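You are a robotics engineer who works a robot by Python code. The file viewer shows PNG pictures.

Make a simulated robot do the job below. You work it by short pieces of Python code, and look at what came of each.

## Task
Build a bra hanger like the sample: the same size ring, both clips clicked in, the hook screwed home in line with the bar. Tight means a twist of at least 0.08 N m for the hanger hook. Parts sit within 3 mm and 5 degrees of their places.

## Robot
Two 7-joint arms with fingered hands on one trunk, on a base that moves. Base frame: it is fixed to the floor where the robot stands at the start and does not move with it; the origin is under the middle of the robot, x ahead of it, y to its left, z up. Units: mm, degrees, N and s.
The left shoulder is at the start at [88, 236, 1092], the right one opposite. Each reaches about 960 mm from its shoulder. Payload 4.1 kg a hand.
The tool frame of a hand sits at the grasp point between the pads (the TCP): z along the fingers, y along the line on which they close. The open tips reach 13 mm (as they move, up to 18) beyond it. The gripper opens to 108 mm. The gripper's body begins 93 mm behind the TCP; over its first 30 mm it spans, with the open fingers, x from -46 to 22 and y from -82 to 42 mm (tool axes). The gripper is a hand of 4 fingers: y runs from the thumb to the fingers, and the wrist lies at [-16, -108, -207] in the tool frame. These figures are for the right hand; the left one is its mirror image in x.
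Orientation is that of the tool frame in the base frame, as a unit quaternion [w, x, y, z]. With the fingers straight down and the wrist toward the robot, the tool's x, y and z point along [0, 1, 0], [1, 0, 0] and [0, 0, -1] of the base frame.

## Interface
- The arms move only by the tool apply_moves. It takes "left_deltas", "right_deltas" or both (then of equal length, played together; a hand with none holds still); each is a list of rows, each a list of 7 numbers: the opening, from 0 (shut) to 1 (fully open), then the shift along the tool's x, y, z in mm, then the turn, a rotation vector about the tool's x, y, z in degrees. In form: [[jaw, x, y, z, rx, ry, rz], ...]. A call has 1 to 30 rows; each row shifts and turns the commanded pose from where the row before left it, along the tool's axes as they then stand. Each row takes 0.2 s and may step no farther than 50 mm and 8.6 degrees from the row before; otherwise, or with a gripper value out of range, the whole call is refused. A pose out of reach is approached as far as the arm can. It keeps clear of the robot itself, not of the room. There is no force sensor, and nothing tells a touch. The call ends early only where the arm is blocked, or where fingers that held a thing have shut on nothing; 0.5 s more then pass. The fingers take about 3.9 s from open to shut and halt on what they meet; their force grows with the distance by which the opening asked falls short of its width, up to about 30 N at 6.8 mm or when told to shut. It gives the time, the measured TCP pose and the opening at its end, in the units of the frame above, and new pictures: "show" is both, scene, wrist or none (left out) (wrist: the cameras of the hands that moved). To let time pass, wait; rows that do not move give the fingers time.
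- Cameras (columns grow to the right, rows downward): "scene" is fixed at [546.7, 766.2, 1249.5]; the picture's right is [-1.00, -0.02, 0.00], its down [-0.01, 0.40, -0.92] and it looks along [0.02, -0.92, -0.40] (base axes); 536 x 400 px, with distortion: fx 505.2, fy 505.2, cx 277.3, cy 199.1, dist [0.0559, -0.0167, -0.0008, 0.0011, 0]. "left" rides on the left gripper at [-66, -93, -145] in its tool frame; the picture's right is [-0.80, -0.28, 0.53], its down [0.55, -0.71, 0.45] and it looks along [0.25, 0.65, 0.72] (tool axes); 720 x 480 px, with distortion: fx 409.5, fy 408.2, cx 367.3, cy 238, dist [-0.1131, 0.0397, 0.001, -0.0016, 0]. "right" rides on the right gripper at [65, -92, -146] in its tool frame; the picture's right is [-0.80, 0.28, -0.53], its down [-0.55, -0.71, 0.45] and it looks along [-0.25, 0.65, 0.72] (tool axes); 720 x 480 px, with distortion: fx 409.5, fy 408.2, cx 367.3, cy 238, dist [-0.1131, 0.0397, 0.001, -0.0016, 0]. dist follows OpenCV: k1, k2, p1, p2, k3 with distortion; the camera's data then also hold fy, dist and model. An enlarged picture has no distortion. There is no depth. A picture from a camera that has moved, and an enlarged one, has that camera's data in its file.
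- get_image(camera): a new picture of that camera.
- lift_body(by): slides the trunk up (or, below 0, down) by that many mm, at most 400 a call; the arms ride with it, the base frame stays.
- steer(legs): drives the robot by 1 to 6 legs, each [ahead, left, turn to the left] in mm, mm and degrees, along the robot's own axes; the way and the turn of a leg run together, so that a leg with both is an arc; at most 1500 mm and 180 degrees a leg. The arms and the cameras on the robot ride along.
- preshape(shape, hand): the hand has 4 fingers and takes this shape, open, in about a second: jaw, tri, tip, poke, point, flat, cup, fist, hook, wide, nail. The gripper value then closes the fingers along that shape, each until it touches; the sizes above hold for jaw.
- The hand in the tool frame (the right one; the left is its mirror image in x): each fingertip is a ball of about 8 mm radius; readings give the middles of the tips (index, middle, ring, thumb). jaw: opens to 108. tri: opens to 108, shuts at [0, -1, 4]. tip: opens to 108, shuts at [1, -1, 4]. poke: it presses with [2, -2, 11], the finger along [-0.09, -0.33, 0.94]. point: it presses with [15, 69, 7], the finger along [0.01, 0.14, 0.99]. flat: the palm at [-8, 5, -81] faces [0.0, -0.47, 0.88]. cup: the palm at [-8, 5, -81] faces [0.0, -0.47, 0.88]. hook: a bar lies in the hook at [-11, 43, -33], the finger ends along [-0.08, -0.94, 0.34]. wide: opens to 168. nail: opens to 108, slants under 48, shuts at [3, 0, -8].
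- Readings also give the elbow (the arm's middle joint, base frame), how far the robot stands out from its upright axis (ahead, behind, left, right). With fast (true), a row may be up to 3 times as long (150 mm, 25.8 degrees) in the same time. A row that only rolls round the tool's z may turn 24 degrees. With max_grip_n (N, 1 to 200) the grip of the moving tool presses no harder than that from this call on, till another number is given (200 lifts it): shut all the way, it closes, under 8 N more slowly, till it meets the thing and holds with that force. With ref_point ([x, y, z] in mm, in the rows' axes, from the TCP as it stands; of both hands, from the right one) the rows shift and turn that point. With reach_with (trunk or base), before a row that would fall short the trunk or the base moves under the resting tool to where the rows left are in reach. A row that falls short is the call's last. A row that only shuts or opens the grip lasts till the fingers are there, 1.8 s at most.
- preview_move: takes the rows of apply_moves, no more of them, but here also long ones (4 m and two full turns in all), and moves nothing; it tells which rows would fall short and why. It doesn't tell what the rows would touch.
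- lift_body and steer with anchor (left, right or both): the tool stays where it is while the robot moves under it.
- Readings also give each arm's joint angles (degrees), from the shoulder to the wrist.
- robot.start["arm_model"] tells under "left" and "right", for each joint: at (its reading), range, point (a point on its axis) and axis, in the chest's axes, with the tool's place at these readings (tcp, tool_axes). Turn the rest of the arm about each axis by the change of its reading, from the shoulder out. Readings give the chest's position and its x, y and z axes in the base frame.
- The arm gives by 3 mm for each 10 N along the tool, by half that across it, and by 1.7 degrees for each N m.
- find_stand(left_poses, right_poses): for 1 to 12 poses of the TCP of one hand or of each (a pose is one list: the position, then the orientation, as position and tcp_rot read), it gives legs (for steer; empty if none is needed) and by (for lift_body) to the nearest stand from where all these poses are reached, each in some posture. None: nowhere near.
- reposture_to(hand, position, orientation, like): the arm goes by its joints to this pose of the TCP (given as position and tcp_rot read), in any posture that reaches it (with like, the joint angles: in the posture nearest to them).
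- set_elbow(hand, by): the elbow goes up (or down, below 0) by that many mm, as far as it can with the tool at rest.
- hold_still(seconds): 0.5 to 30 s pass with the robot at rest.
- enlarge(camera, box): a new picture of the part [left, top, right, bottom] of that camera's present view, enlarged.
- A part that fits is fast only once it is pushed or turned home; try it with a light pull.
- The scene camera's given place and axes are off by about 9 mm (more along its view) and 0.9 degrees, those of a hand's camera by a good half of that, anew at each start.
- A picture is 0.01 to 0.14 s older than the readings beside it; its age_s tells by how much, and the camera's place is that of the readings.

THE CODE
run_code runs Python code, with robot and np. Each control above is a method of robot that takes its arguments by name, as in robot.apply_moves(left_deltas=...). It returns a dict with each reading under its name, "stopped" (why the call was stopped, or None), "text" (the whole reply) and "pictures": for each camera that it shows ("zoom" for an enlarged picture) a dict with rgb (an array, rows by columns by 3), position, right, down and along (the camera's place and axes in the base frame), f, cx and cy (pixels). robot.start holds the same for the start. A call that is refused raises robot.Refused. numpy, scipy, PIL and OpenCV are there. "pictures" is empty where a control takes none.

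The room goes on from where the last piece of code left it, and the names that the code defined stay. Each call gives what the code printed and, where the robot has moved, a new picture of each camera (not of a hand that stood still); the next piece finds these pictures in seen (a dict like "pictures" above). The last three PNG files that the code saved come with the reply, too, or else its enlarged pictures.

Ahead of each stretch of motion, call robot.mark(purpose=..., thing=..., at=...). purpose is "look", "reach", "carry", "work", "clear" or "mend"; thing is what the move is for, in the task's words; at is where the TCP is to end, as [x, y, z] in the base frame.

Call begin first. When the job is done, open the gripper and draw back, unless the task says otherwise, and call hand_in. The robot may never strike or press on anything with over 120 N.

Request:
begin()

```text
The code runs in /workdir/runs/start0.
time_s: 0.0
left_position: [618.9, 268.4, 1022.3]
left_tcp_rot: [-0.001, 0.707, 0.707, -0.001]
left_width: 107.6
left_shape: jaw
left_fingertips: [[-8.9, 61.7, 4.1], [10.3, 61.1, 4.0], [28.3, 62.1, -0.7], [7.1, -61.7, 2.6]]
left_joint angles: [56.2, 59.3, -25.5, 124.9, 60.6, -104.0, 58.7]
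left_elbow: [346.4, 513.7, 1029.8]
right_position: [505.7, -247.0, 1030.8]
right_tcp_rot: [-0.001, 0.707, 0.707, 0.0]
right_width: 107.9
right_shape: jaw
right_fingertips: [[8.9, 61.1, 4.4], [-10.3, 61.7, 4.3], [-28.5, 61.7, -0.2], [-7.3, -60.9, 2.4]]
right_joint angles: [65.2, 75.7, -28.7, 123.7, -103.1, 96.6, -122.2]
right_elbow: [296.0, -556.3, 1125.2]
trunk travel left (down, up): [-589.0, 351.0]
robot x, y, heading: [-5.8, 0.4, -0.3]
stands out: [700.0, 289.0, 593.0, 637.0]
chest position: [3.8, -0.8, 1081.2]
chest axes: [[1.0, 0.0, -0.0038], [0.0, 1.0, 0.0001], [0.0038, -0.0001, 1.0]]
at 0 s; pictures: scene, right, left
```

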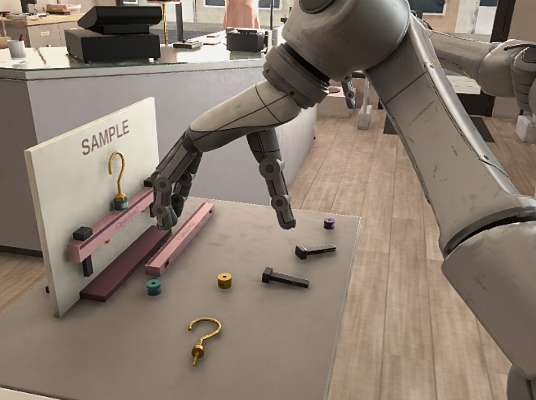

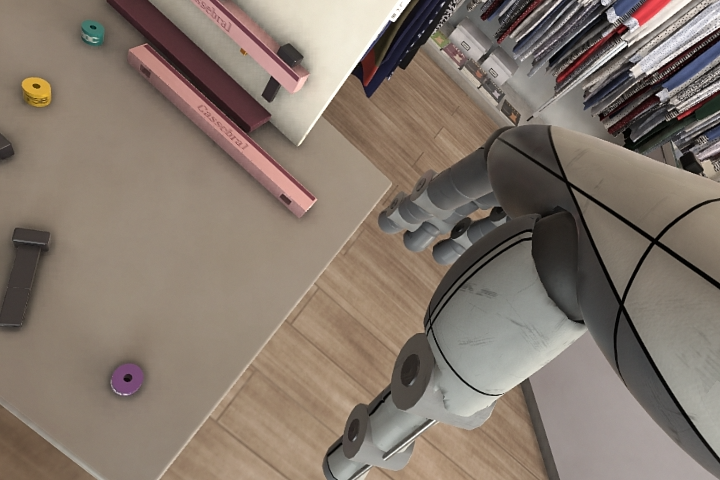

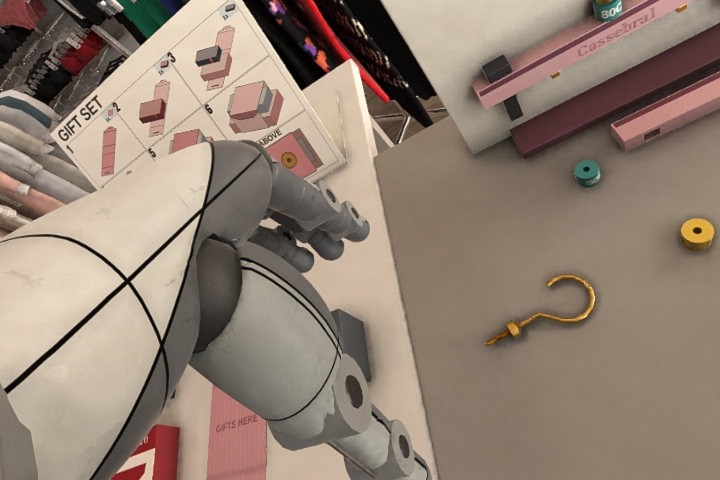

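```python
import json, os
from PIL import Image
print(robot.start.keys())
for k,v in robot.start['pictures'].items():
    print(k,{a:(b if a!='rgb' else b.shape) for a,b in v.items()})
print(robot.start['arm_model'])
Z={}
Z['s1']=robot.enlarge(camera='scene',box=[20,100,220,320])['pictures']['zoom']
Z['s2']=robot.enlarge(camera='scene',box=[130,190,350,380])['pictures']['zoom']
Z['l1']=robot.enlarge(camera='left',box=[460,0,720,200])['pictures']['zoom']
print({a:(b if a!='rgb' else b.shape) for a,b in Z['s1'].items()})
```

```text
dict_keys(['stopped', 'text', 'time_s', 'left_position', 'left_tcp_rot', 'left_width', 'left_shape', 'left_fingertips', 'left_joint angles', 'left_elbow', 'right_position', 'right_tcp_rot', 'right_width', 'right_shape', 'right_fingertips', 'right_joint angles', 'right_elbow', 'trunk travel left (down, up)', 'robot x, y, heading', 'stands out', 'chest position', 'chest axes', 'pictures', 'arm_model'])
scene {'position': array([ 546.7,  766.2, 1249.5]), 'right': array([-0.9997, -0.0227,  0.    ]), 'down': array([-0.009 ,  0.3964, -0.918 ]), 'along': array([ 0.0209, -0.9178, -0.3965]), 'f': 505.2, 'cx': 277.3, 'cy': 199.1, 'fy': 505.2, 'dist': array([ 0.0559, -0.0167, -0.0008,  0.0011,  0.    ]), 'model': 'radial', 'age_s': 0.037, 'rgb': (400, 536, 3)}
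right {'position': array([ 412.1, -180.1, 1178. ]), 'right': array([ 0.2845, -0.7977,  0.5317]), 'down': array([-0.7058, -0.5496, -0.4469]), 'along': array([ 0.6488, -0.2481, -0.7194]), 'f': 409.5, 'cx': 367.3, 'cy': 238.0, 'fy': 408.2, 'dist': array([-0.1131,  0.0397,  0.001 , -0.0016,  0.    ]), 'model': 'radial', 'age_s': 0.026, 'rgb': (480, 720, 3)}
left {'position': array([ 526.8,  200.5, 1168.3]), 'right': array([-0.283 , -0.7987, -0.5311]), 'down': array([-0.7061,  0.5482, -0.448 ]), 'along': array([ 0.649 ,  0.2482, -0.7192]), 'f': 409.5, 'cx': 367.3, 'cy': 238.0, 'fy': 408.2, 'dist': array([-0.1131,  0.0397,  0.001 , -0.0016,  0.    ]), 'model': 'radial', 'age_s': 0.04, 'rgb': (480, 720, 3)}
{'left': {'at': [56.23, 59.27, -25.53, 124.85, 60.6, -103.96, 58.7], 'range': [[-66.0, 170.0], [-23.0, 147.0], [-147.0, 147.0], [2.0, 144.0], [-164.0, 164.0], [-115.0, 115.0], [-172.0, 172.0]], 'point': [[65.9, 165.8, 0.5], [83.9, 236.5, 9.8], [154.9, 324.1, -12.5], [343.8, 513.2, -49.5], [399.9, 436.7, 6.5], [501.3, 284.4, 152.1], [534.6, 284.4, 108.4]], 'axis': [[0.0011, -0.9554, -0.2954], [0.5529, -0.2455, 0.7963], [-0.6177, -0.7621, 0.1939], [0.2664, -0.4348, -0.8602], [-0.2541, 0.8292, -0.4978], [-0.6792, -0.5195, -0.5185], [-0.6069, 0.0002, 0.7947]], 'slides': [False, False, False, False, False, False, False], 'tcp': [610.8, 268.2, -54.2], 'tool_axes': [[0.0002, 1.0, -0.0001], [1.0, -0.0002, 0.0064], [0.0064, -0.0001, -1.0]]}, 'right': {'at': [65.2, 75.73, -28.67, 123.7, -103.15, 96.58, -122.22], 'range': [[-66.0, 170.0], [-23.0, 147.0], [-147.0, 147.0], [2.0, 144.0], [-164.0, 164.0], [-115.0, 115.0], [-172.0, 172.0]], 'point': [[65.9, -165.5, 0.6], [85.6, -235.4, 12.7], [140.0, -336.4, 17.9], [290.2, -558.8, 46.5], [352.6, -485.6, 100.4], [387.5, -262.2, 159.5], [420.9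, -262.2, 115.8]], 'axis': [[-0.0011, -0.9553, 0.2957], [-0.4162, -0.2684, -0.8688], [0.4736, -0.8796, 0.0448], [-0.4814, -0.2159, 0.8495], [0.3509, 0.8407, 0.4125], [-0.6727, 0.5327, -0.5135], [0.607, 0.0003, -0.7947]], 'slides': [False, False, False, False, False, False, False], 'tcp': [497.0, -245.9, -46.7], 'tool_axes': [[-0.0007, 1.0, -0.0001], [1.0, 0.0007, 0.0065], [0.0065, -0.0001, -1.0]]}}
{'position': array([ 546.7,  766.2, 1249.5]), 'right': array([-0.9997, -0.0227,  0.    ]), 'down': array([-0.009 ,  0.3964, -0.918 ]), 'along': array([ 0.0209, -0.9178, -0.3965]), 'f': 911.4, 'cx': 493.9, 'cy': 178.1, 'age_s': 0.037, 'rgb': (396, 536, 3)}
at 0 s; pictures: 002_zoom.png, 003_zoom.png, 004_zoom.png
```

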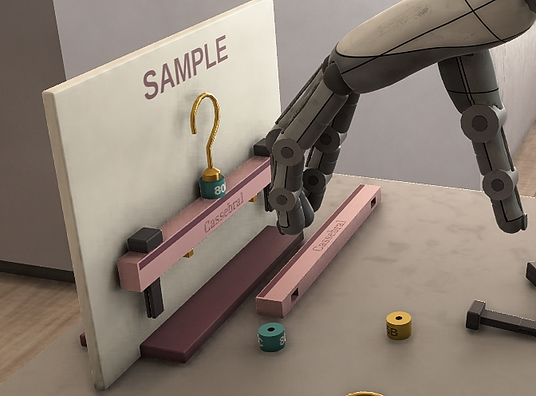

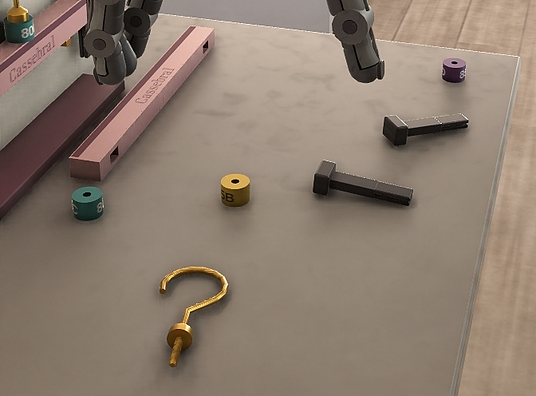

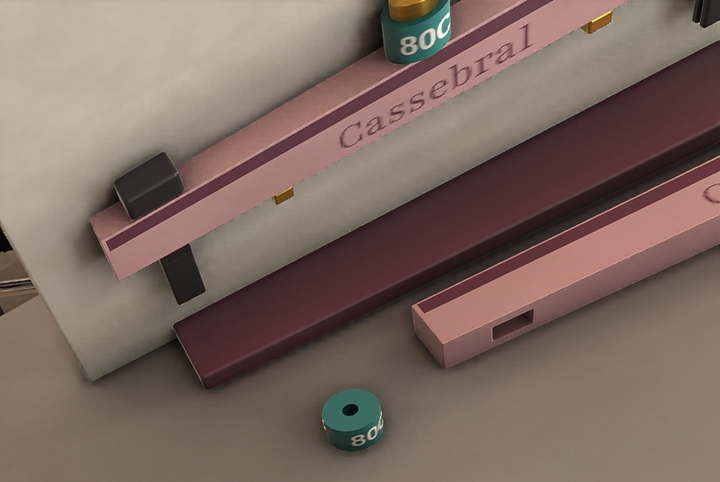

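```python
Z['r1']=robot.enlarge(camera='right',box=[100,0,340,230])['pictures']['zoom']
Z['r2']=robot.enlarge(camera='right',box=[0,210,160,410])['pictures']['zoom']
Z['l2']=robot.enlarge(camera='left',box=[470,260,610,360])['pictures']['zoom']
```

```text
at 0 s; pictures: 005_zoom.png, 006_zoom.png, 007_zoom.png
```

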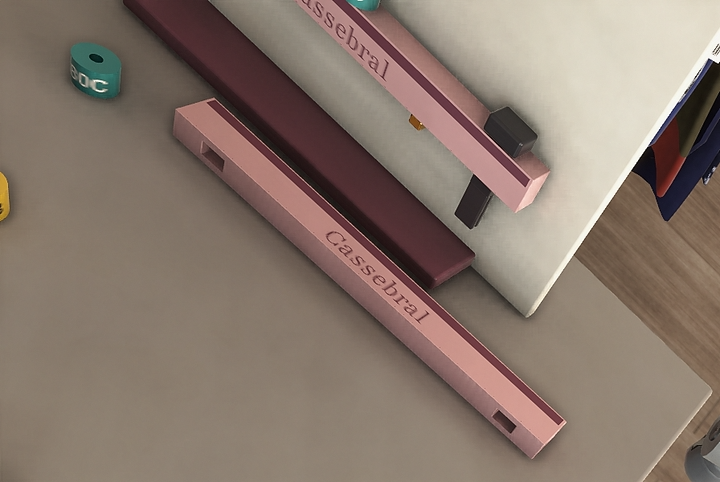

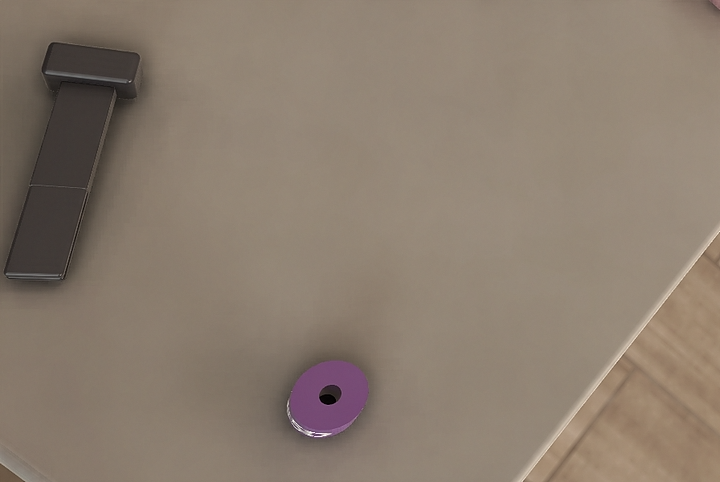

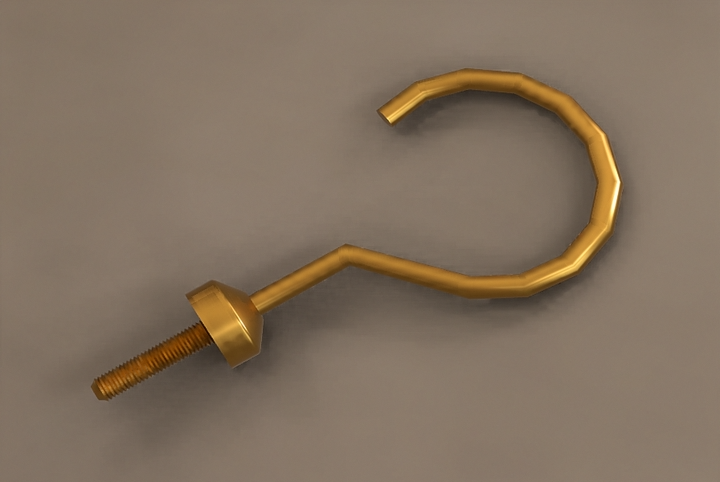

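```python
Z['s3']=robot.enlarge(camera='scene',box=[55,140,175,290])['pictures']['zoom']
Z['s4']=robot.enlarge(camera='scene',box=[135,195,235,300])['pictures']['zoom']
Z['s5']=robot.enlarge(camera='scene',box=[252,228,342,296])['pictures']['zoom']
```

```text
at 0 s; pictures: 008_zoom.png, 009_zoom.png, 010_zoom.png
```

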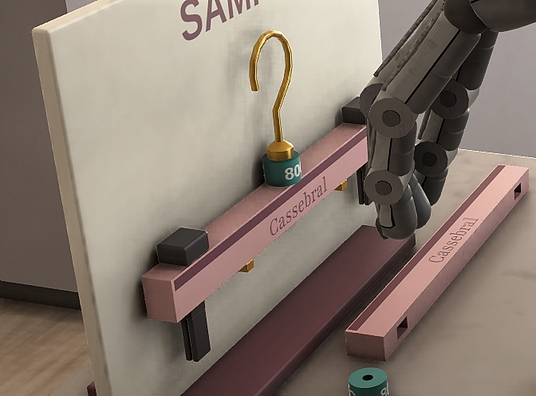

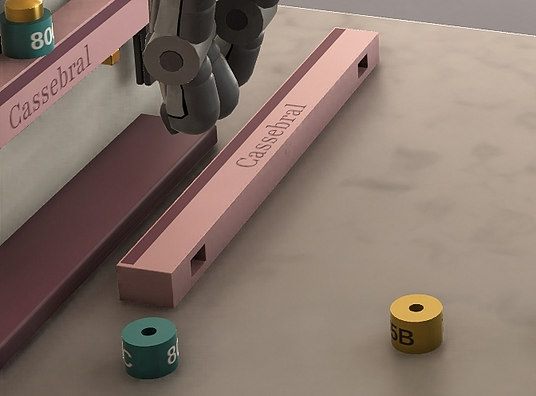

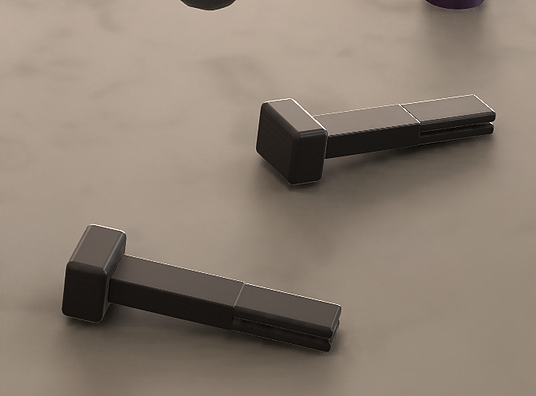

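```python
import cv2
from scipy.spatial.transform import Rotation as Rot
from scipy.optimize import least_squares
np.set_printoptions(precision=2,suppress=True,linewidth=160)
def camR(p):
    M=np.array([p['right'],p['down'],p['along']]).T
    u,s,vt=np.linalg.svd(M); return u@vt
def ray(p,uv):
    fx=p['f'];fy=p.get('fy',fx)
    if 'dist' in p and p['dist'] is not None:
        K=np.array([[fx,0,p['cx']],[0,fy,p['cy']],[0,0,1.]])
        n=cv2.undistortPointsIter(np.array([[uv]],float),K,np.array(p['dist'],float),None,None,(3,100,1e-9))[0,0]
    else: n=np.array([(uv[0]-p['cx'])/fx,(uv[1]-p['cy'])/fy])
    d=camR(p)@np.array([n[0],n[1],1.]); return np.array(p['position'],float),d/np.linalg.norm(d)
def proj(p,X):
    X=np.atleast_2d(np.array(X,float)); c=(X-p['position'])@camR(p)
    x=c[:,0]/c[:,2];y=c[:,1]/c[:,2]
    if 'dist' in p and p['dist'] is not None:
        k1,k2,p1,p2,k3=p['dist'];r2=x*x+y*y;f=1+k1*r2+k2*r2**2+k3*r2**3
        x,y=x*f+2*p1*x*y+p2*(r2+2*x*x),y*f+p1*(r2+2*y*y)+2*p2*x*y
    o=np.c_[x*p['f']+p['cx'],y*p.get('fy',p['f'])+p['cy']]
    return o if len(o)>1 else o[0]
def tri(*obs):
    A=np.zeros((3,3));b=np.zeros(3);rs=[ray(p,uv) for p,uv in obs]
    for o,d in rs:
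        M=np.eye(3)-np.outer(d,d);A+=M;b+=M@o
    X=np.linalg.solve(A,b)
    return X,np.array([np.linalg.norm(np.cross(X-o,d)) for o,d in rs])
def onz(p,uv,z):
    o,d=ray(p,uv);return o+d*(z-o[2])/d[2]
S0=robot.start['pictures']
print('teal top',tri((Z['l1'],(350.5,409.5)),(Z['r1'],(96,58)),(Z['s4'],(149,331))))
print('teal top LR',tri((Z['l1'],(350.5,409.5)),(Z['r1'],(96,58))))
print('bar L far top',tri((Z['l1'],(412,306)),(Z['r1'],(214,98))),tri((Z['l1'],(412,306)),(Z['r1'],(214,98)),(Z['s4'],(117,265))))
print('bar L near top',tri((Z['l1'],(444,343)),(Z['r1'],(175,110))))
print('bar L near bot',tri((Z['l1'],(445,368)),(Z['r1'],(174,135))))
print('bar R far top',tri((Z['s4'],(337,28)),(Z['r1'],(566,422))))
print('bar R near top',tri((Z['s4'],(379,32)),(Z['r1'],(538,445))))
print('purple',tri((Z['s2'],(454,63)),(Z['r2'],(330,394))))
print('hook tip',tri((Z['s2'],(173,365)),(Z['l2'],(97,390))))
```

```text
teal top (array([762.2 ,  87.71, 812.64]), array([1.95, 6.26, 4.9 ]))
teal top LR (array([765.57,  87.85, 812.33]), array([3.85, 3.85]))
bar L far top (array([793.58,  39.64, 812.74]), array([3.74, 3.74])) (array([788.55,  39.37, 814.82]), array([2.85, 6.14, 4.92]))
bar L near top (array([767.45,  44.24, 813.38]), array([3.38, 3.38]))
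bar L near bot (array([768.56,  44.08, 795.11]), array([3.51, 3.51]))
bar R far top (array([ 733.03, -225.54,  817.19]), array([7.43, 7.43]))
bar R near top (array([ 707.37, -218.36,  817.01]), array([6.22, 6.22]))
purple (array([ 471.65, -165.15,  803.94]), array([9.68, 9.68]))
hook tip (array([665.5 , 258.39, 799.12]), array([1.78, 1.78]))
at 0 s; pictures: none, as the robot has not moved
```

```python
SZ={'scene':(536,400),'left':(720,480),'right':(720,480)}
def zoom(cam,c,k=6):
    W,H=SZ[cam];w=W/k;h=H/k
    l=min(max(c[0]-w/2,0),W-w);t=min(max(c[1]-h/2,0),H-h)
    return robot.enlarge(camera=cam,box=[int(round(l)),int(round(t)),int(round(l+w)),int(round(t+h))])['pictures']['zoom']
Z['l3']=zoom('left',(515,95))
Z['l4']=zoom('left',(620,150))
Z['l5']=zoom('left',(620,30))
```

```text
at 0 s; pictures: 011_zoom.png, 012_zoom.png, 013_zoom.png
```

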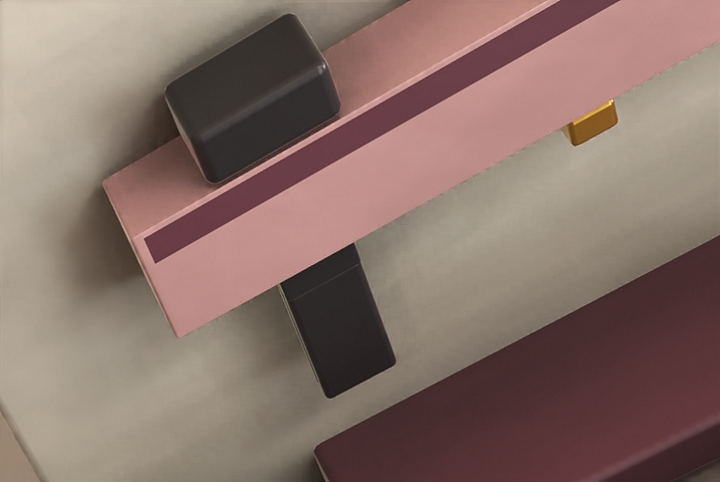

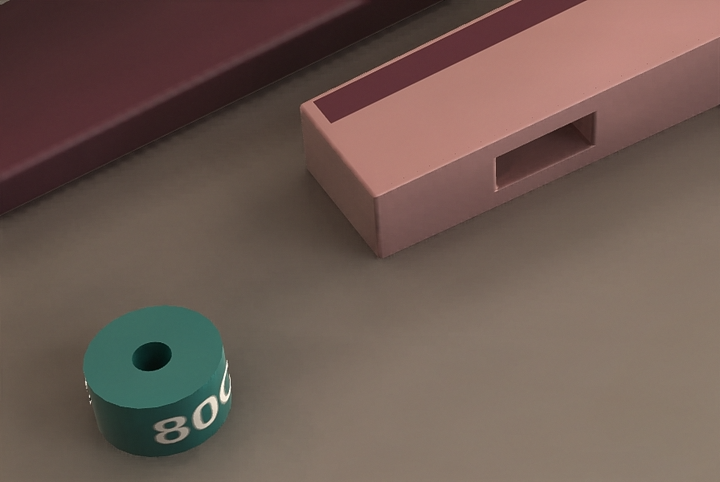

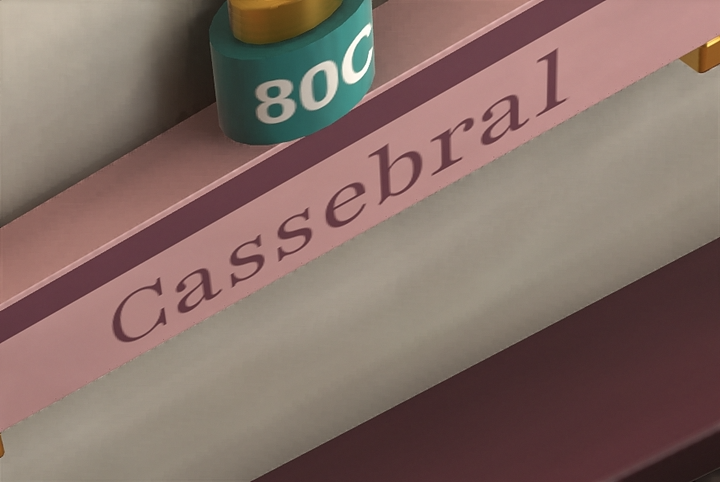

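```python
Z['r3']=zoom('right',(125,50))
Z['r4']=zoom('right',(290,190))
Z['r5']=zoom('right',(275,80),5)
```

```text
at 0 s; pictures: 014_zoom.png, 015_zoom.png, 016_zoom.png
```

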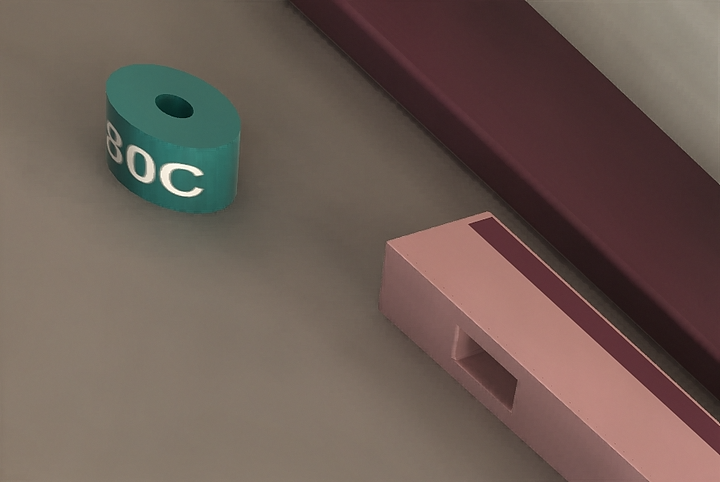

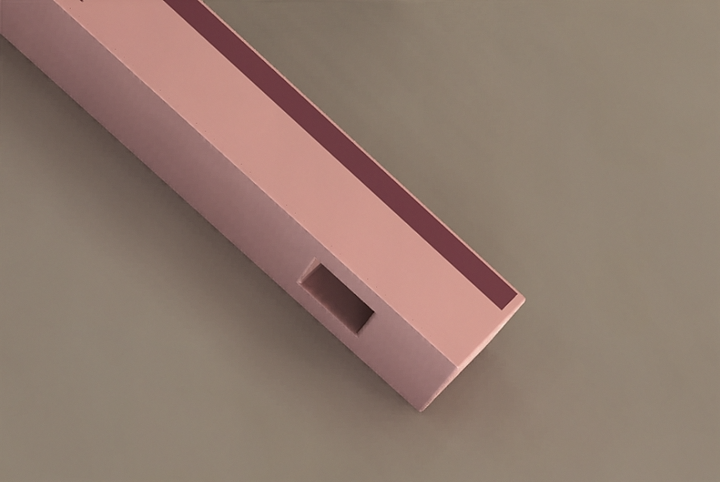

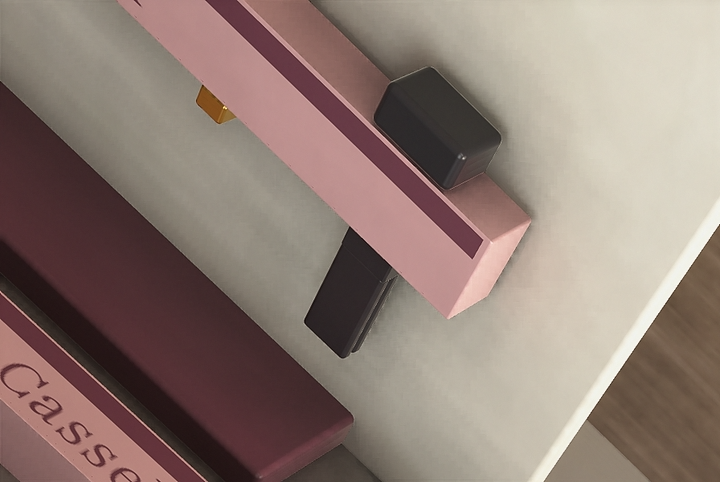

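```python
Z['r6']=zoom('right',(40,120),4.5)
Z['r7']=zoom('right',(30,278),4)
Z['l6']=zoom('left',(690,235))
```

```text
at 0 s; pictures: 017_zoom.png, 018_zoom.png, 019_zoom.png
```

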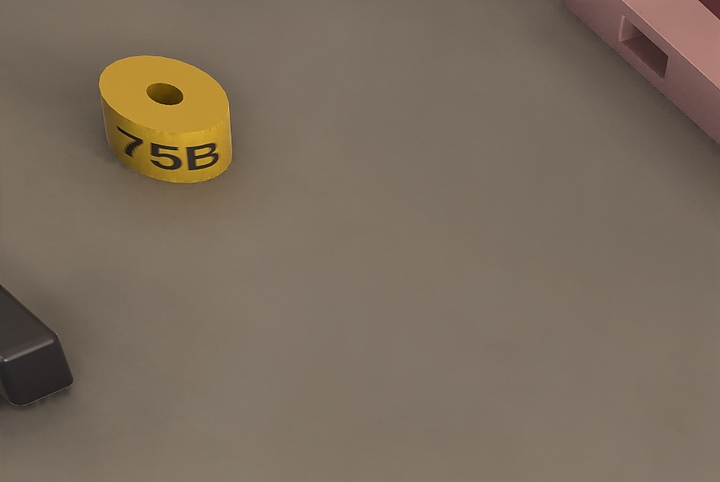

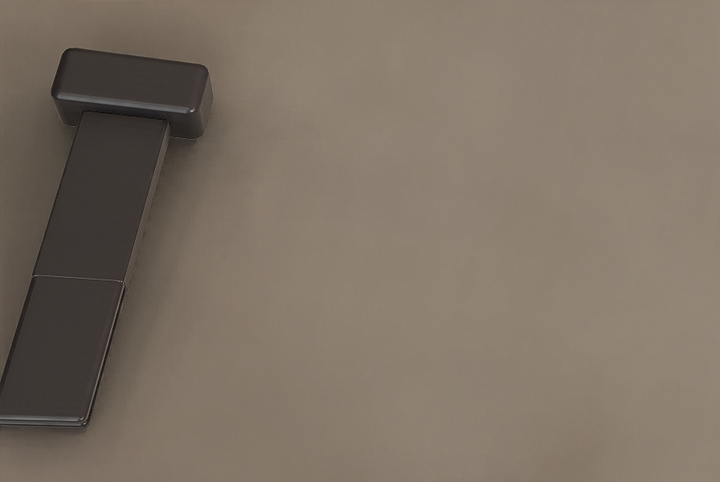

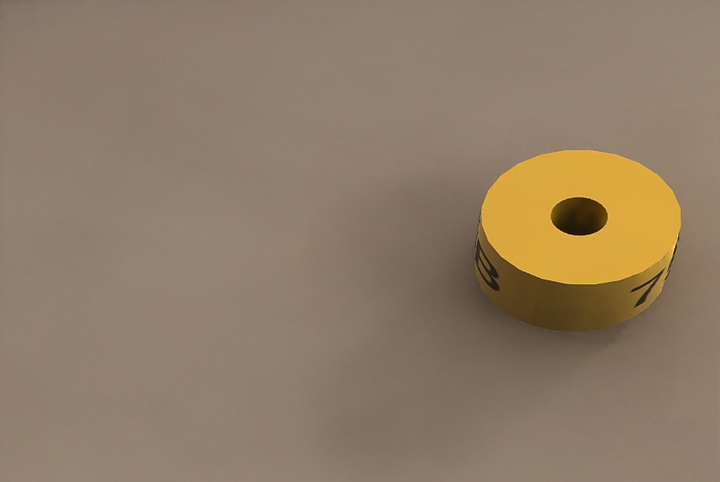

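```python
Z['s6']=zoom('scene',(188,275),5.5)
Z['s7']=zoom('scene',(200,220))
Z['s8']=zoom('scene',(85,255))
```

```text
at 0 s; pictures: 020_zoom.png, 021_zoom.png, 022_zoom.png
```

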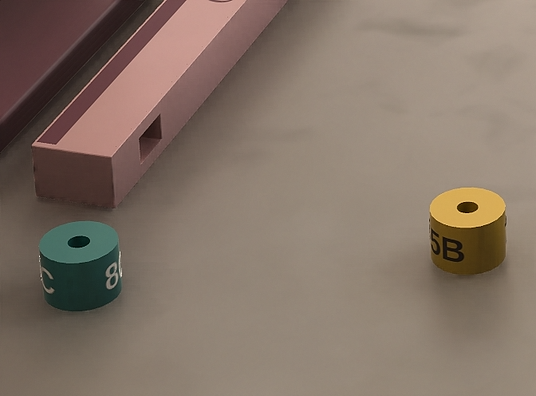

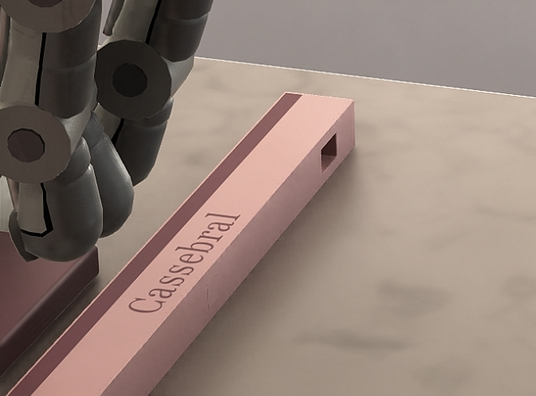

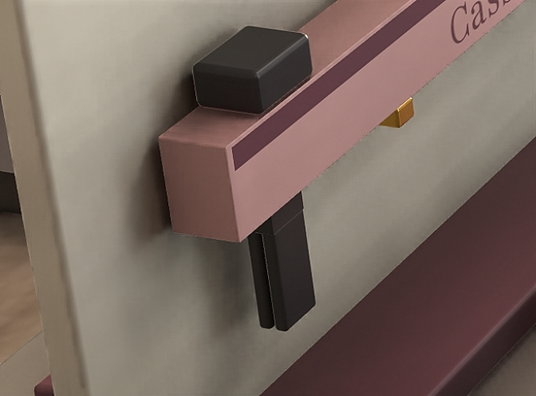

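```python
Z['s9']=zoom('scene',(205,342))
Z['s10']=zoom('scene',(120,182))
Z['s11']=zoom('scene',(325,235))
```

```text
at 0 s; pictures: 023_zoom.png, 024_zoom.png, 025_zoom.png
```

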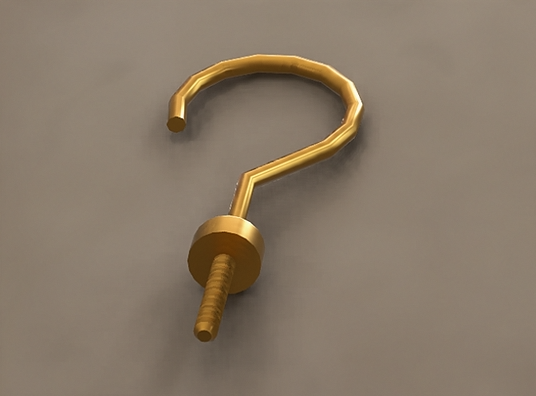

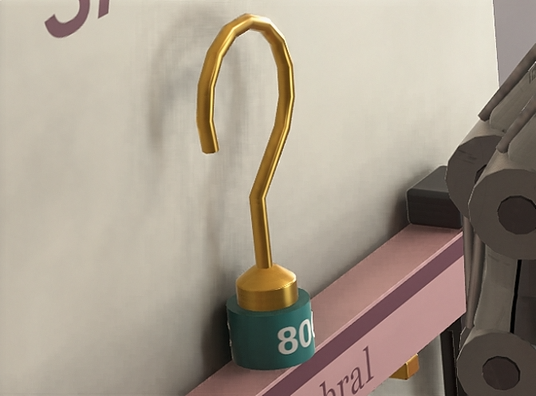

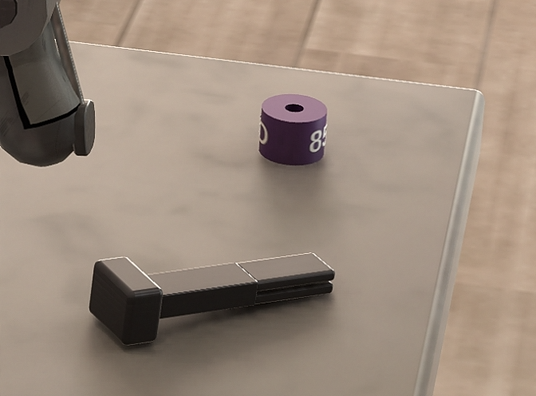

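```python
Z['rf']=zoom('right',(420,225),5)
Z['lf']=zoom('left',(320,230),5)
Z['sf']=zoom('scene',(225,165),2.8)
```

```text
at 0 s; pictures: 026_zoom.png, 027_zoom.png, 028_zoom.png
```

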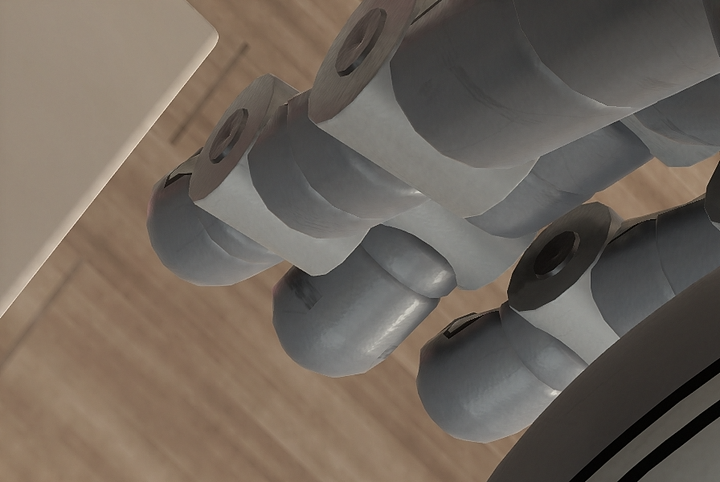

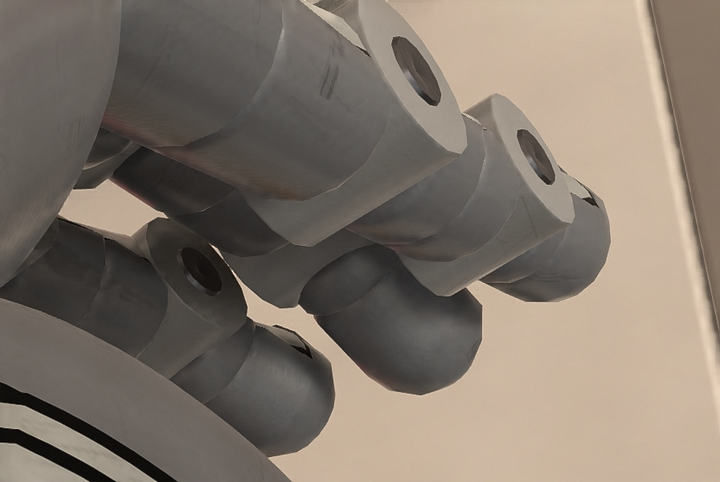

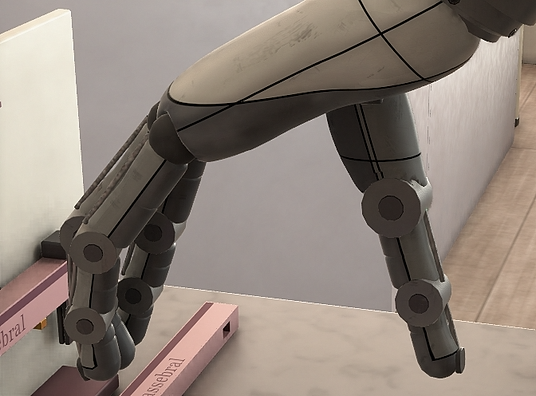

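```python
for k,p in Z.items(): p['cam']={'s':'scene','l':'left','r':'right'}[k[0]]
for k,p in S0.items(): p['cam']=k; Z[k+'0']=p
def Rq(q): return Rot.from_quat([q[1],q[2],q[3],q[0]]).as_matrix()
def qR(R): q=Rot.from_matrix(R).as_quat(); return [float(q[3]),float(q[0]),float(q[1]),float(q[2])]
def tips(st,h): return np.array(st[h+'_position'])+np.array(st[h+'_fingertips'])@Rq(st[h+'_tcp_rot']).T
st=robot.start
print(proj(Z['rf'],tips(st,'right')));print(proj(Z['lf'],tips(st,'left')));print(proj(Z['sf'],tips(st,'left')));print(proj(Z['s11'],tips(st,'left')));print(proj(Z['s7'],tips(st,'left')))
print(proj(Z['right0'],tips(st,'right')),proj(Z['left0'],tips(st,'left')),proj(Z['scene0'],tips(st,'right')))
def zoom(cam,c,k=6):
    W,H=SZ[cam];w=W/k;h=H/k
    l=min(max(c[0]-w/2,0),W-w);t=min(max(c[1]-h/2,0),H-h)
    p=robot.enlarge(camera=cam,box=[int(round(l)),int(round(t)),int(round(l+w)),int(round(t+h))])['pictures']['zoom'];p['cam']=cam
    return p
Z['rt']=zoom('right',(350,450),6)
Z['lt']=zoom('left',(400,450),6)
Z['st']=zoom('scene',(345,95),6)
print(proj(Z['rt'],tips(st,'right')[3]),proj(Z['lt'],tips(st,'left')[3]),proj(Z['st'],tips(st,'right')[3]))
```

```text
[[ 182.37  220.91]
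 [ 317.39  311.9 ]
 [ 464.41  382.06]
 [ -55.62 1466.77]]
[[ 498.17  200.14]
 [ 363.95  299.2 ]
 [ 213.47  361.61]
 [ 741.35 1486.12]]
[[104.78 318.81]
 [ 95.15 339.24]
 [ 80.17 348.46]
 [414.83 334.67]]
[[-675.27   39.74]
 [-695.86   83.43]
 [-727.89  103.14]
 [ -12.4    73.65]]
[[ 68.94 129.09]
 [ 48.33 172.82]
 [ 16.27 192.55]
 [732.41 163.03]]
[[384.9  220.65]
 [412.2  239.03]
 [441.74 253.16]
 [337.43 465.05]] [[347.35 221.64]
 [320.3  241.56]
 [290.12 254.08]
 [395.2  472.21]] [[278.69 102.18]
 [278.59 100.05]
 [278.77  95.94]
 [339.37  99.53]]
[288.45 387.28] [330.79 427.65] [234.79 223.88]
at 0 s; pictures: 029_zoom.png, 030_zoom.png, 031_zoom.png
```

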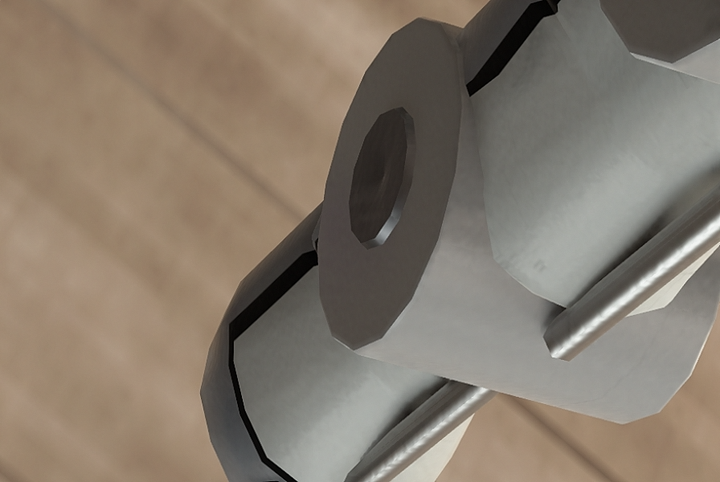

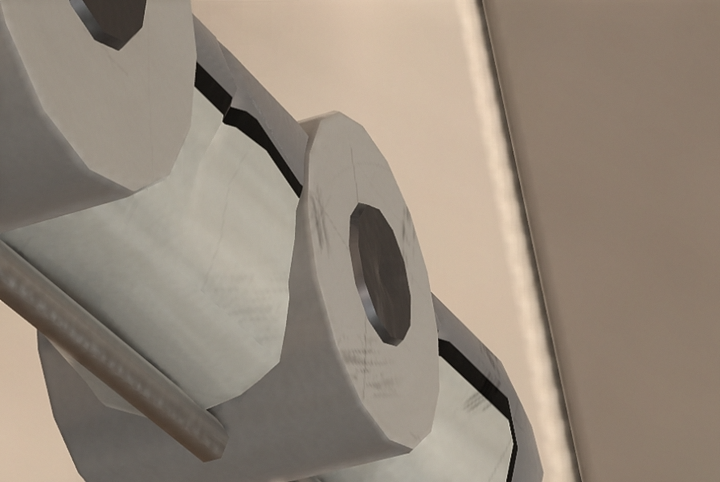

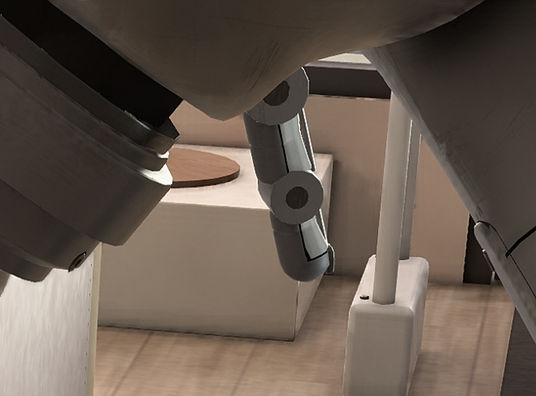

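```python
CAL={c:np.zeros(6) for c in SZ}
def cor(p,cal=None):
    c=(cal or CAL)[p['cam']];R=camR(p)
    q=dict(p);q['position']=np.array(p['position'])+R@c[:3]
    R2=R@Rot.from_rotvec(np.radians(c[3:])).as_matrix()
    q['right'],q['down'],q['along']=R2.T
    return q
OBS={
'teal':[('l4',(152,356)),('r3',(174,105.5)),('s6',(79,242))],
'yel':[('l6',(579.5,216)),('r6',(164.5,94)),('s6',(467.5,207.5))],
'pur':[('r2',(330,394)),('s11',(294,107.5))],
'bLft':[('l4',(300,105)),('r3',(489,211)),('s6',(32,146))],
'bLnt':[('l4',(377,196)),('r3',(386,242)),('s6',(111,156))],
'bLnb':[('l4',(381,259)),('r3',(380,310)),('s6',(115,208))],
'bLfb':[('l4',(307,168)),('s6',(37,197))],
'bRft':[('r4',(526,296)),('s7',(284,93))],
'bRnt':[('r4',(457,367)),('s7',(353,100))],
'bRnb':[('r4',(421,413)),('s7',(355,144))],
'sLft':[('l3',(133,238)),('s8',(229,148))],
'sLfb':[('l3',(179,338)),('s8',(239,243))],
'sLbt':[('l3',(103,182)),('s8',(159,136))],
'h1':[('l4',(495,156)),('r3',(457,324)),('s6',(139,136))],
'h2':[('l4',(597,110)),('r3',(518,377)),('s6',(160,113))],
'h3':[('l4',(596,146)),('r3',(513,410)),('s6',(161,138))],
'h4':[('l4',(496,191)),('r3',(452,358)),('s6',(140,163))],
'cB1':[('r7',(33,275)),('s11',(256,281))],
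'cB2':[('r7',(124,282)),('s11',(236,263))],
'hktip':[('l2',(97,390)),('s9',(204,335))],
'hkend':[('l2',(385,117)),('s9',(176,124))],
}
tR=tips(st,'right');tL=tips(st,'left')
FIX=[('rf',(208,224),tR[0]),('rf',(335,313),tR[1]),('rf',(482,378),tR[2]),
('lf',(548,240),tL[0]),('lf',(420,330),tL[1]),('lf',(268,392),tL[2]),
('s11',(42,122),tL[3]),('s7',(58,220),tL[2]),('st',(305,254),tR[3])]
SAMEZ=[['teal','yel','pur'],['bLft','bLnt','bRft','bRnt'],['bLnb','bLfb','bRnb']]
def BA(verbose=True,sfix=1.0):
    names=list(OBS)
    x0=np.r_[np.concatenate([CAL[c] for c in SZ]),np.concatenate([tri(*[(cor(Z[k]),uv) for k,uv in OBS[n]])[0] for n in names])]
    def res(x,show=False):
        cal={c:x[6*i:6*i+6] for i,c in enumerate(SZ)};P=dict(zip(names,x[18:].reshape(-1,3)));r=[];cc={}
        def g(k):
            if k not in cc: cc[k]=cor(Z[k],cal)
            return cc[k]
        for n in names:
            for k,uv in OBS[n]:
                q=g(k);e=(proj(q,P[n])-uv)/q['f']*((P[n]-q['position'])@q['along']);r+=list(e/0.3)
                if show and np.abs(e).max()>0.5:print(n,k,e)
        for k,uv,X in FIX:
            q=g(k);e=(proj(q,X)-uv)/q['f']*((X-q['position'])@q['along']);r+=list(e/sfix)
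            if show:print('fix',k,e)
        for gI in SAMEZ:
            z=np.array([P[n][2] for n in gI]);r+=list((z-z.mean())/0.2)
        for c in SZ:
            s=1 if c=='scene' else .55
            r+=list(cal[c][:3]/(np.array([5,5,9])*s))+list(cal[c][3:]/(0.55*s))
        return np.array(r)
    o=least_squares(res,x0)
    if verbose: res(o.x,True)
    for i,c in enumerate(SZ):CAL[c]=o.x[6*i:6*i+6]
    cov=np.linalg.inv(o.jac.T@o.jac);sd=np.sqrt(np.diag(cov))
    P=dict(zip(names,o.x[18:].reshape(-1,3)))
    if verbose:
        print(CAL,sd[:18],o.cost)
        for i,n in enumerate(names):print(n,P[n],sd[18+3*i:21+3*i])
    return P
P=BA()
```

```text
fix rf [-0.54 -0.09]
fix rf [0.11 0.17]
fix rf [-0.09  0.8 ]
fix lf [-0.31 -0.84]
fix lf [-0.94 -0.06]
fix lf [-0.61 -0.13]
fix s11 [ 0.23 -0.45]
fix s7 [ 0.8  -0.17]
fix st [-0.99  0.71]
{'scene': array([-4.5 , -6.49,  8.11,  0.12, -0.65, -1.64]), 'left': array([-5.66, -3.35, -3.06,  0.03,  0.15, -0.03]), 'right': array([-3.13,  1.32, -1.79,  0.36,  0.2 , -0.34])} [1.47 1.08 2.14 0.08 0.11 0.11 1.08 0.93 1.07 0.18 0.21 0.11 1.03 0.89 1.08 0.16 0.19 0.08] 25.921912650645776
teal [765.39  89.18 814.79] [1.01 0.78 0.97]
yel [657.71  61.92 814.74] [0.77 0.74 0.94]
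pur [ 478.13 -166.13  814.7 ] [0.77 0.78 0.94]
bLft [792.76  41.12 816.61] [1.08 0.81 1.03]
bLnt [767.27  45.6  816.69] [1.01 0.78 1.02]
bLnb [767.46  45.55 798.74] [1.04 0.81 1.07]
bLfb [792.62  41.32 798.84] [1.13 0.87 1.08]
bRft [ 744.76 -224.85  816.51] [1.21 0.99 1.06]
bRnt [ 719.02 -220.22  816.54] [1.13 0.95 1.05]
bRnb [ 718.87 -220.84  798.83] [1.16 0.98 1.09]
sLft [852.85 134.52 900.4 ] [1.18 0.72 0.91]
sLfb [853.79 134.43 874.16] [1.2  0.75 0.95]
sLbt [870.65 131.43 900.69] [1.24 0.74 0.92]
h1 [763.72  27.1  812.95] [1.01 0.79 1.02]
h2 [761.01  11.74 812.74] [1.01 0.8  1.01]
h3 [761.17  11.64 803.46] [1.02 0.81 1.04]
h4 [763.89  27.11 803.4 ] [1.03 0.81 1.05]
cB1 [494.61 -54.53 808.6 ] [0.71 0.77 0.92]
cB2 [500.8  -66.82 808.03] [0.72 0.75 0.93]
hktip [668.09 258.87 808.14] [0.78 0.76 1.  ]
hkend [689.56 183.79 803.41] [0.82 0.7  1.02]
at 0 s; pictures: none, as the robot has not moved
```

```python
def T(*obs): return tri(*[(cor(Z[k]),uv) for k,uv in obs])
def OZ(k,uv,z): return onz(cor(Z[k]),uv,z)
ZT=798.8
print('ring dia',OZ('s6',(39,243),814.8),OZ('s6',(119,241),814.8),'hole',OZ('s6',(68,242),814.8),OZ('s6',(90,242),814.8))
print('hook kink',T(('l2',(347,256)),('s9',(247,179))))
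print('collar bottom centre',T(('l2',(211,331)),('s9',(225,262))))
print('collar top',T(('l2',(255,303)),('s9',(236,222))))
print('board front L bottom',OZ('l1',(92,381),ZT),'R',OZ('r1',(528,317),ZT))
print('foot L',OZ('l1',(208,390),ZT),'R',OZ('r1',(432,292),ZT))
print('sample R end',OZ('r5',(492,243),900.5),OZ('r5',(532,219),900.5))
print('table corners',OZ('rf',(218,37),ZT),OZ('s11',(482,92),ZT),OZ('left0',(374,157),ZT),OZ('left0',(438,479),ZT),OZ('scene0',(327,399),ZT))
# top-down rectified views
def topview(k,z,xr,yr,s=6):
    q=cor(Z[k]);xs=np.arange(xr[1],xr[0],-1/s);ys=np.arange(yr[1],yr[0],-1/s)
    X,Y=np.meshgrid(xs,ys,indexing='ij');uv=proj(q,np.c_[X.ravel(),Y.ravel(),np.full(X.size,z)]).astype(np.float32)
    im=cv2.remap(q['rgb'],uv[:,0].reshape(X.shape),uv[:,1].reshape(X.shape),cv2.INTER_CUBIC).copy()
    g=10 if s>3 else 50
    for x in range(int(np.ceil(xr[0]/g))*g,int(xr[1]),g):
        r=int(round((xr[1]-x)*s));im[r,::3]=(0,255,255) if r<im.shape[0] else 0;cv2.putText(im,str(x),(0,r),0,0.35,(255,255,255),1)
    for y in range(int(np.ceil(yr[0]/g))*g,int(yr[1]),g):
        c=int(round((yr[1]-y)*s));im[::3,min(c,im.shape[1]-1)]=(0,255,255);cv2.putText(im,str(y),(c,10),0,0.35,(255,255,255),1)
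    return im
def save(im,n): Image.fromarray(im).save(n+'.png')
save(topview('l2',803.5,(635,705),(145,268),8),'a')
save(topview('s5',809,(455,605),(-75,75),6),'b')
save(topview('r7',809,(455,555),(-85,-15),8),'c')
```

```text
ring dia [776.45  90.66 814.8 ] [754.15  87.86 814.8 ] hole [768.42  89.5  814.8 ] [762.21  89.02 814.8 ]
hook kink (array([668.73, 204.71, 805.29]), array([0.23, 0.23]))
collar bottom centre (array([668.25, 234.01, 806.38]), array([0.13, 0.13]))
collar top (array([667.74, 223.88, 809.02]), array([0.01, 0.01]))
board front L bottom [882.29 163.7  798.8 ] R [ 819.28 -169.95  798.8 ]
foot L [831.36 122.72 798.8 ] R [ 785.42 -113.73  798.8 ]
sample R end [ 801.89 -131.57  900.5 ] [ 819.78 -134.71  900.5 ]
table corners [ 874.12 -312.37  798.8 ] [ 407.99 -218.21  798.8 ] [990.42 275.01 798.8 ] [585.3  353.46 798.8 ] [503.35 293.82 798.8 ]
at 0 s; pictures: a.png, b.png, c.png
```

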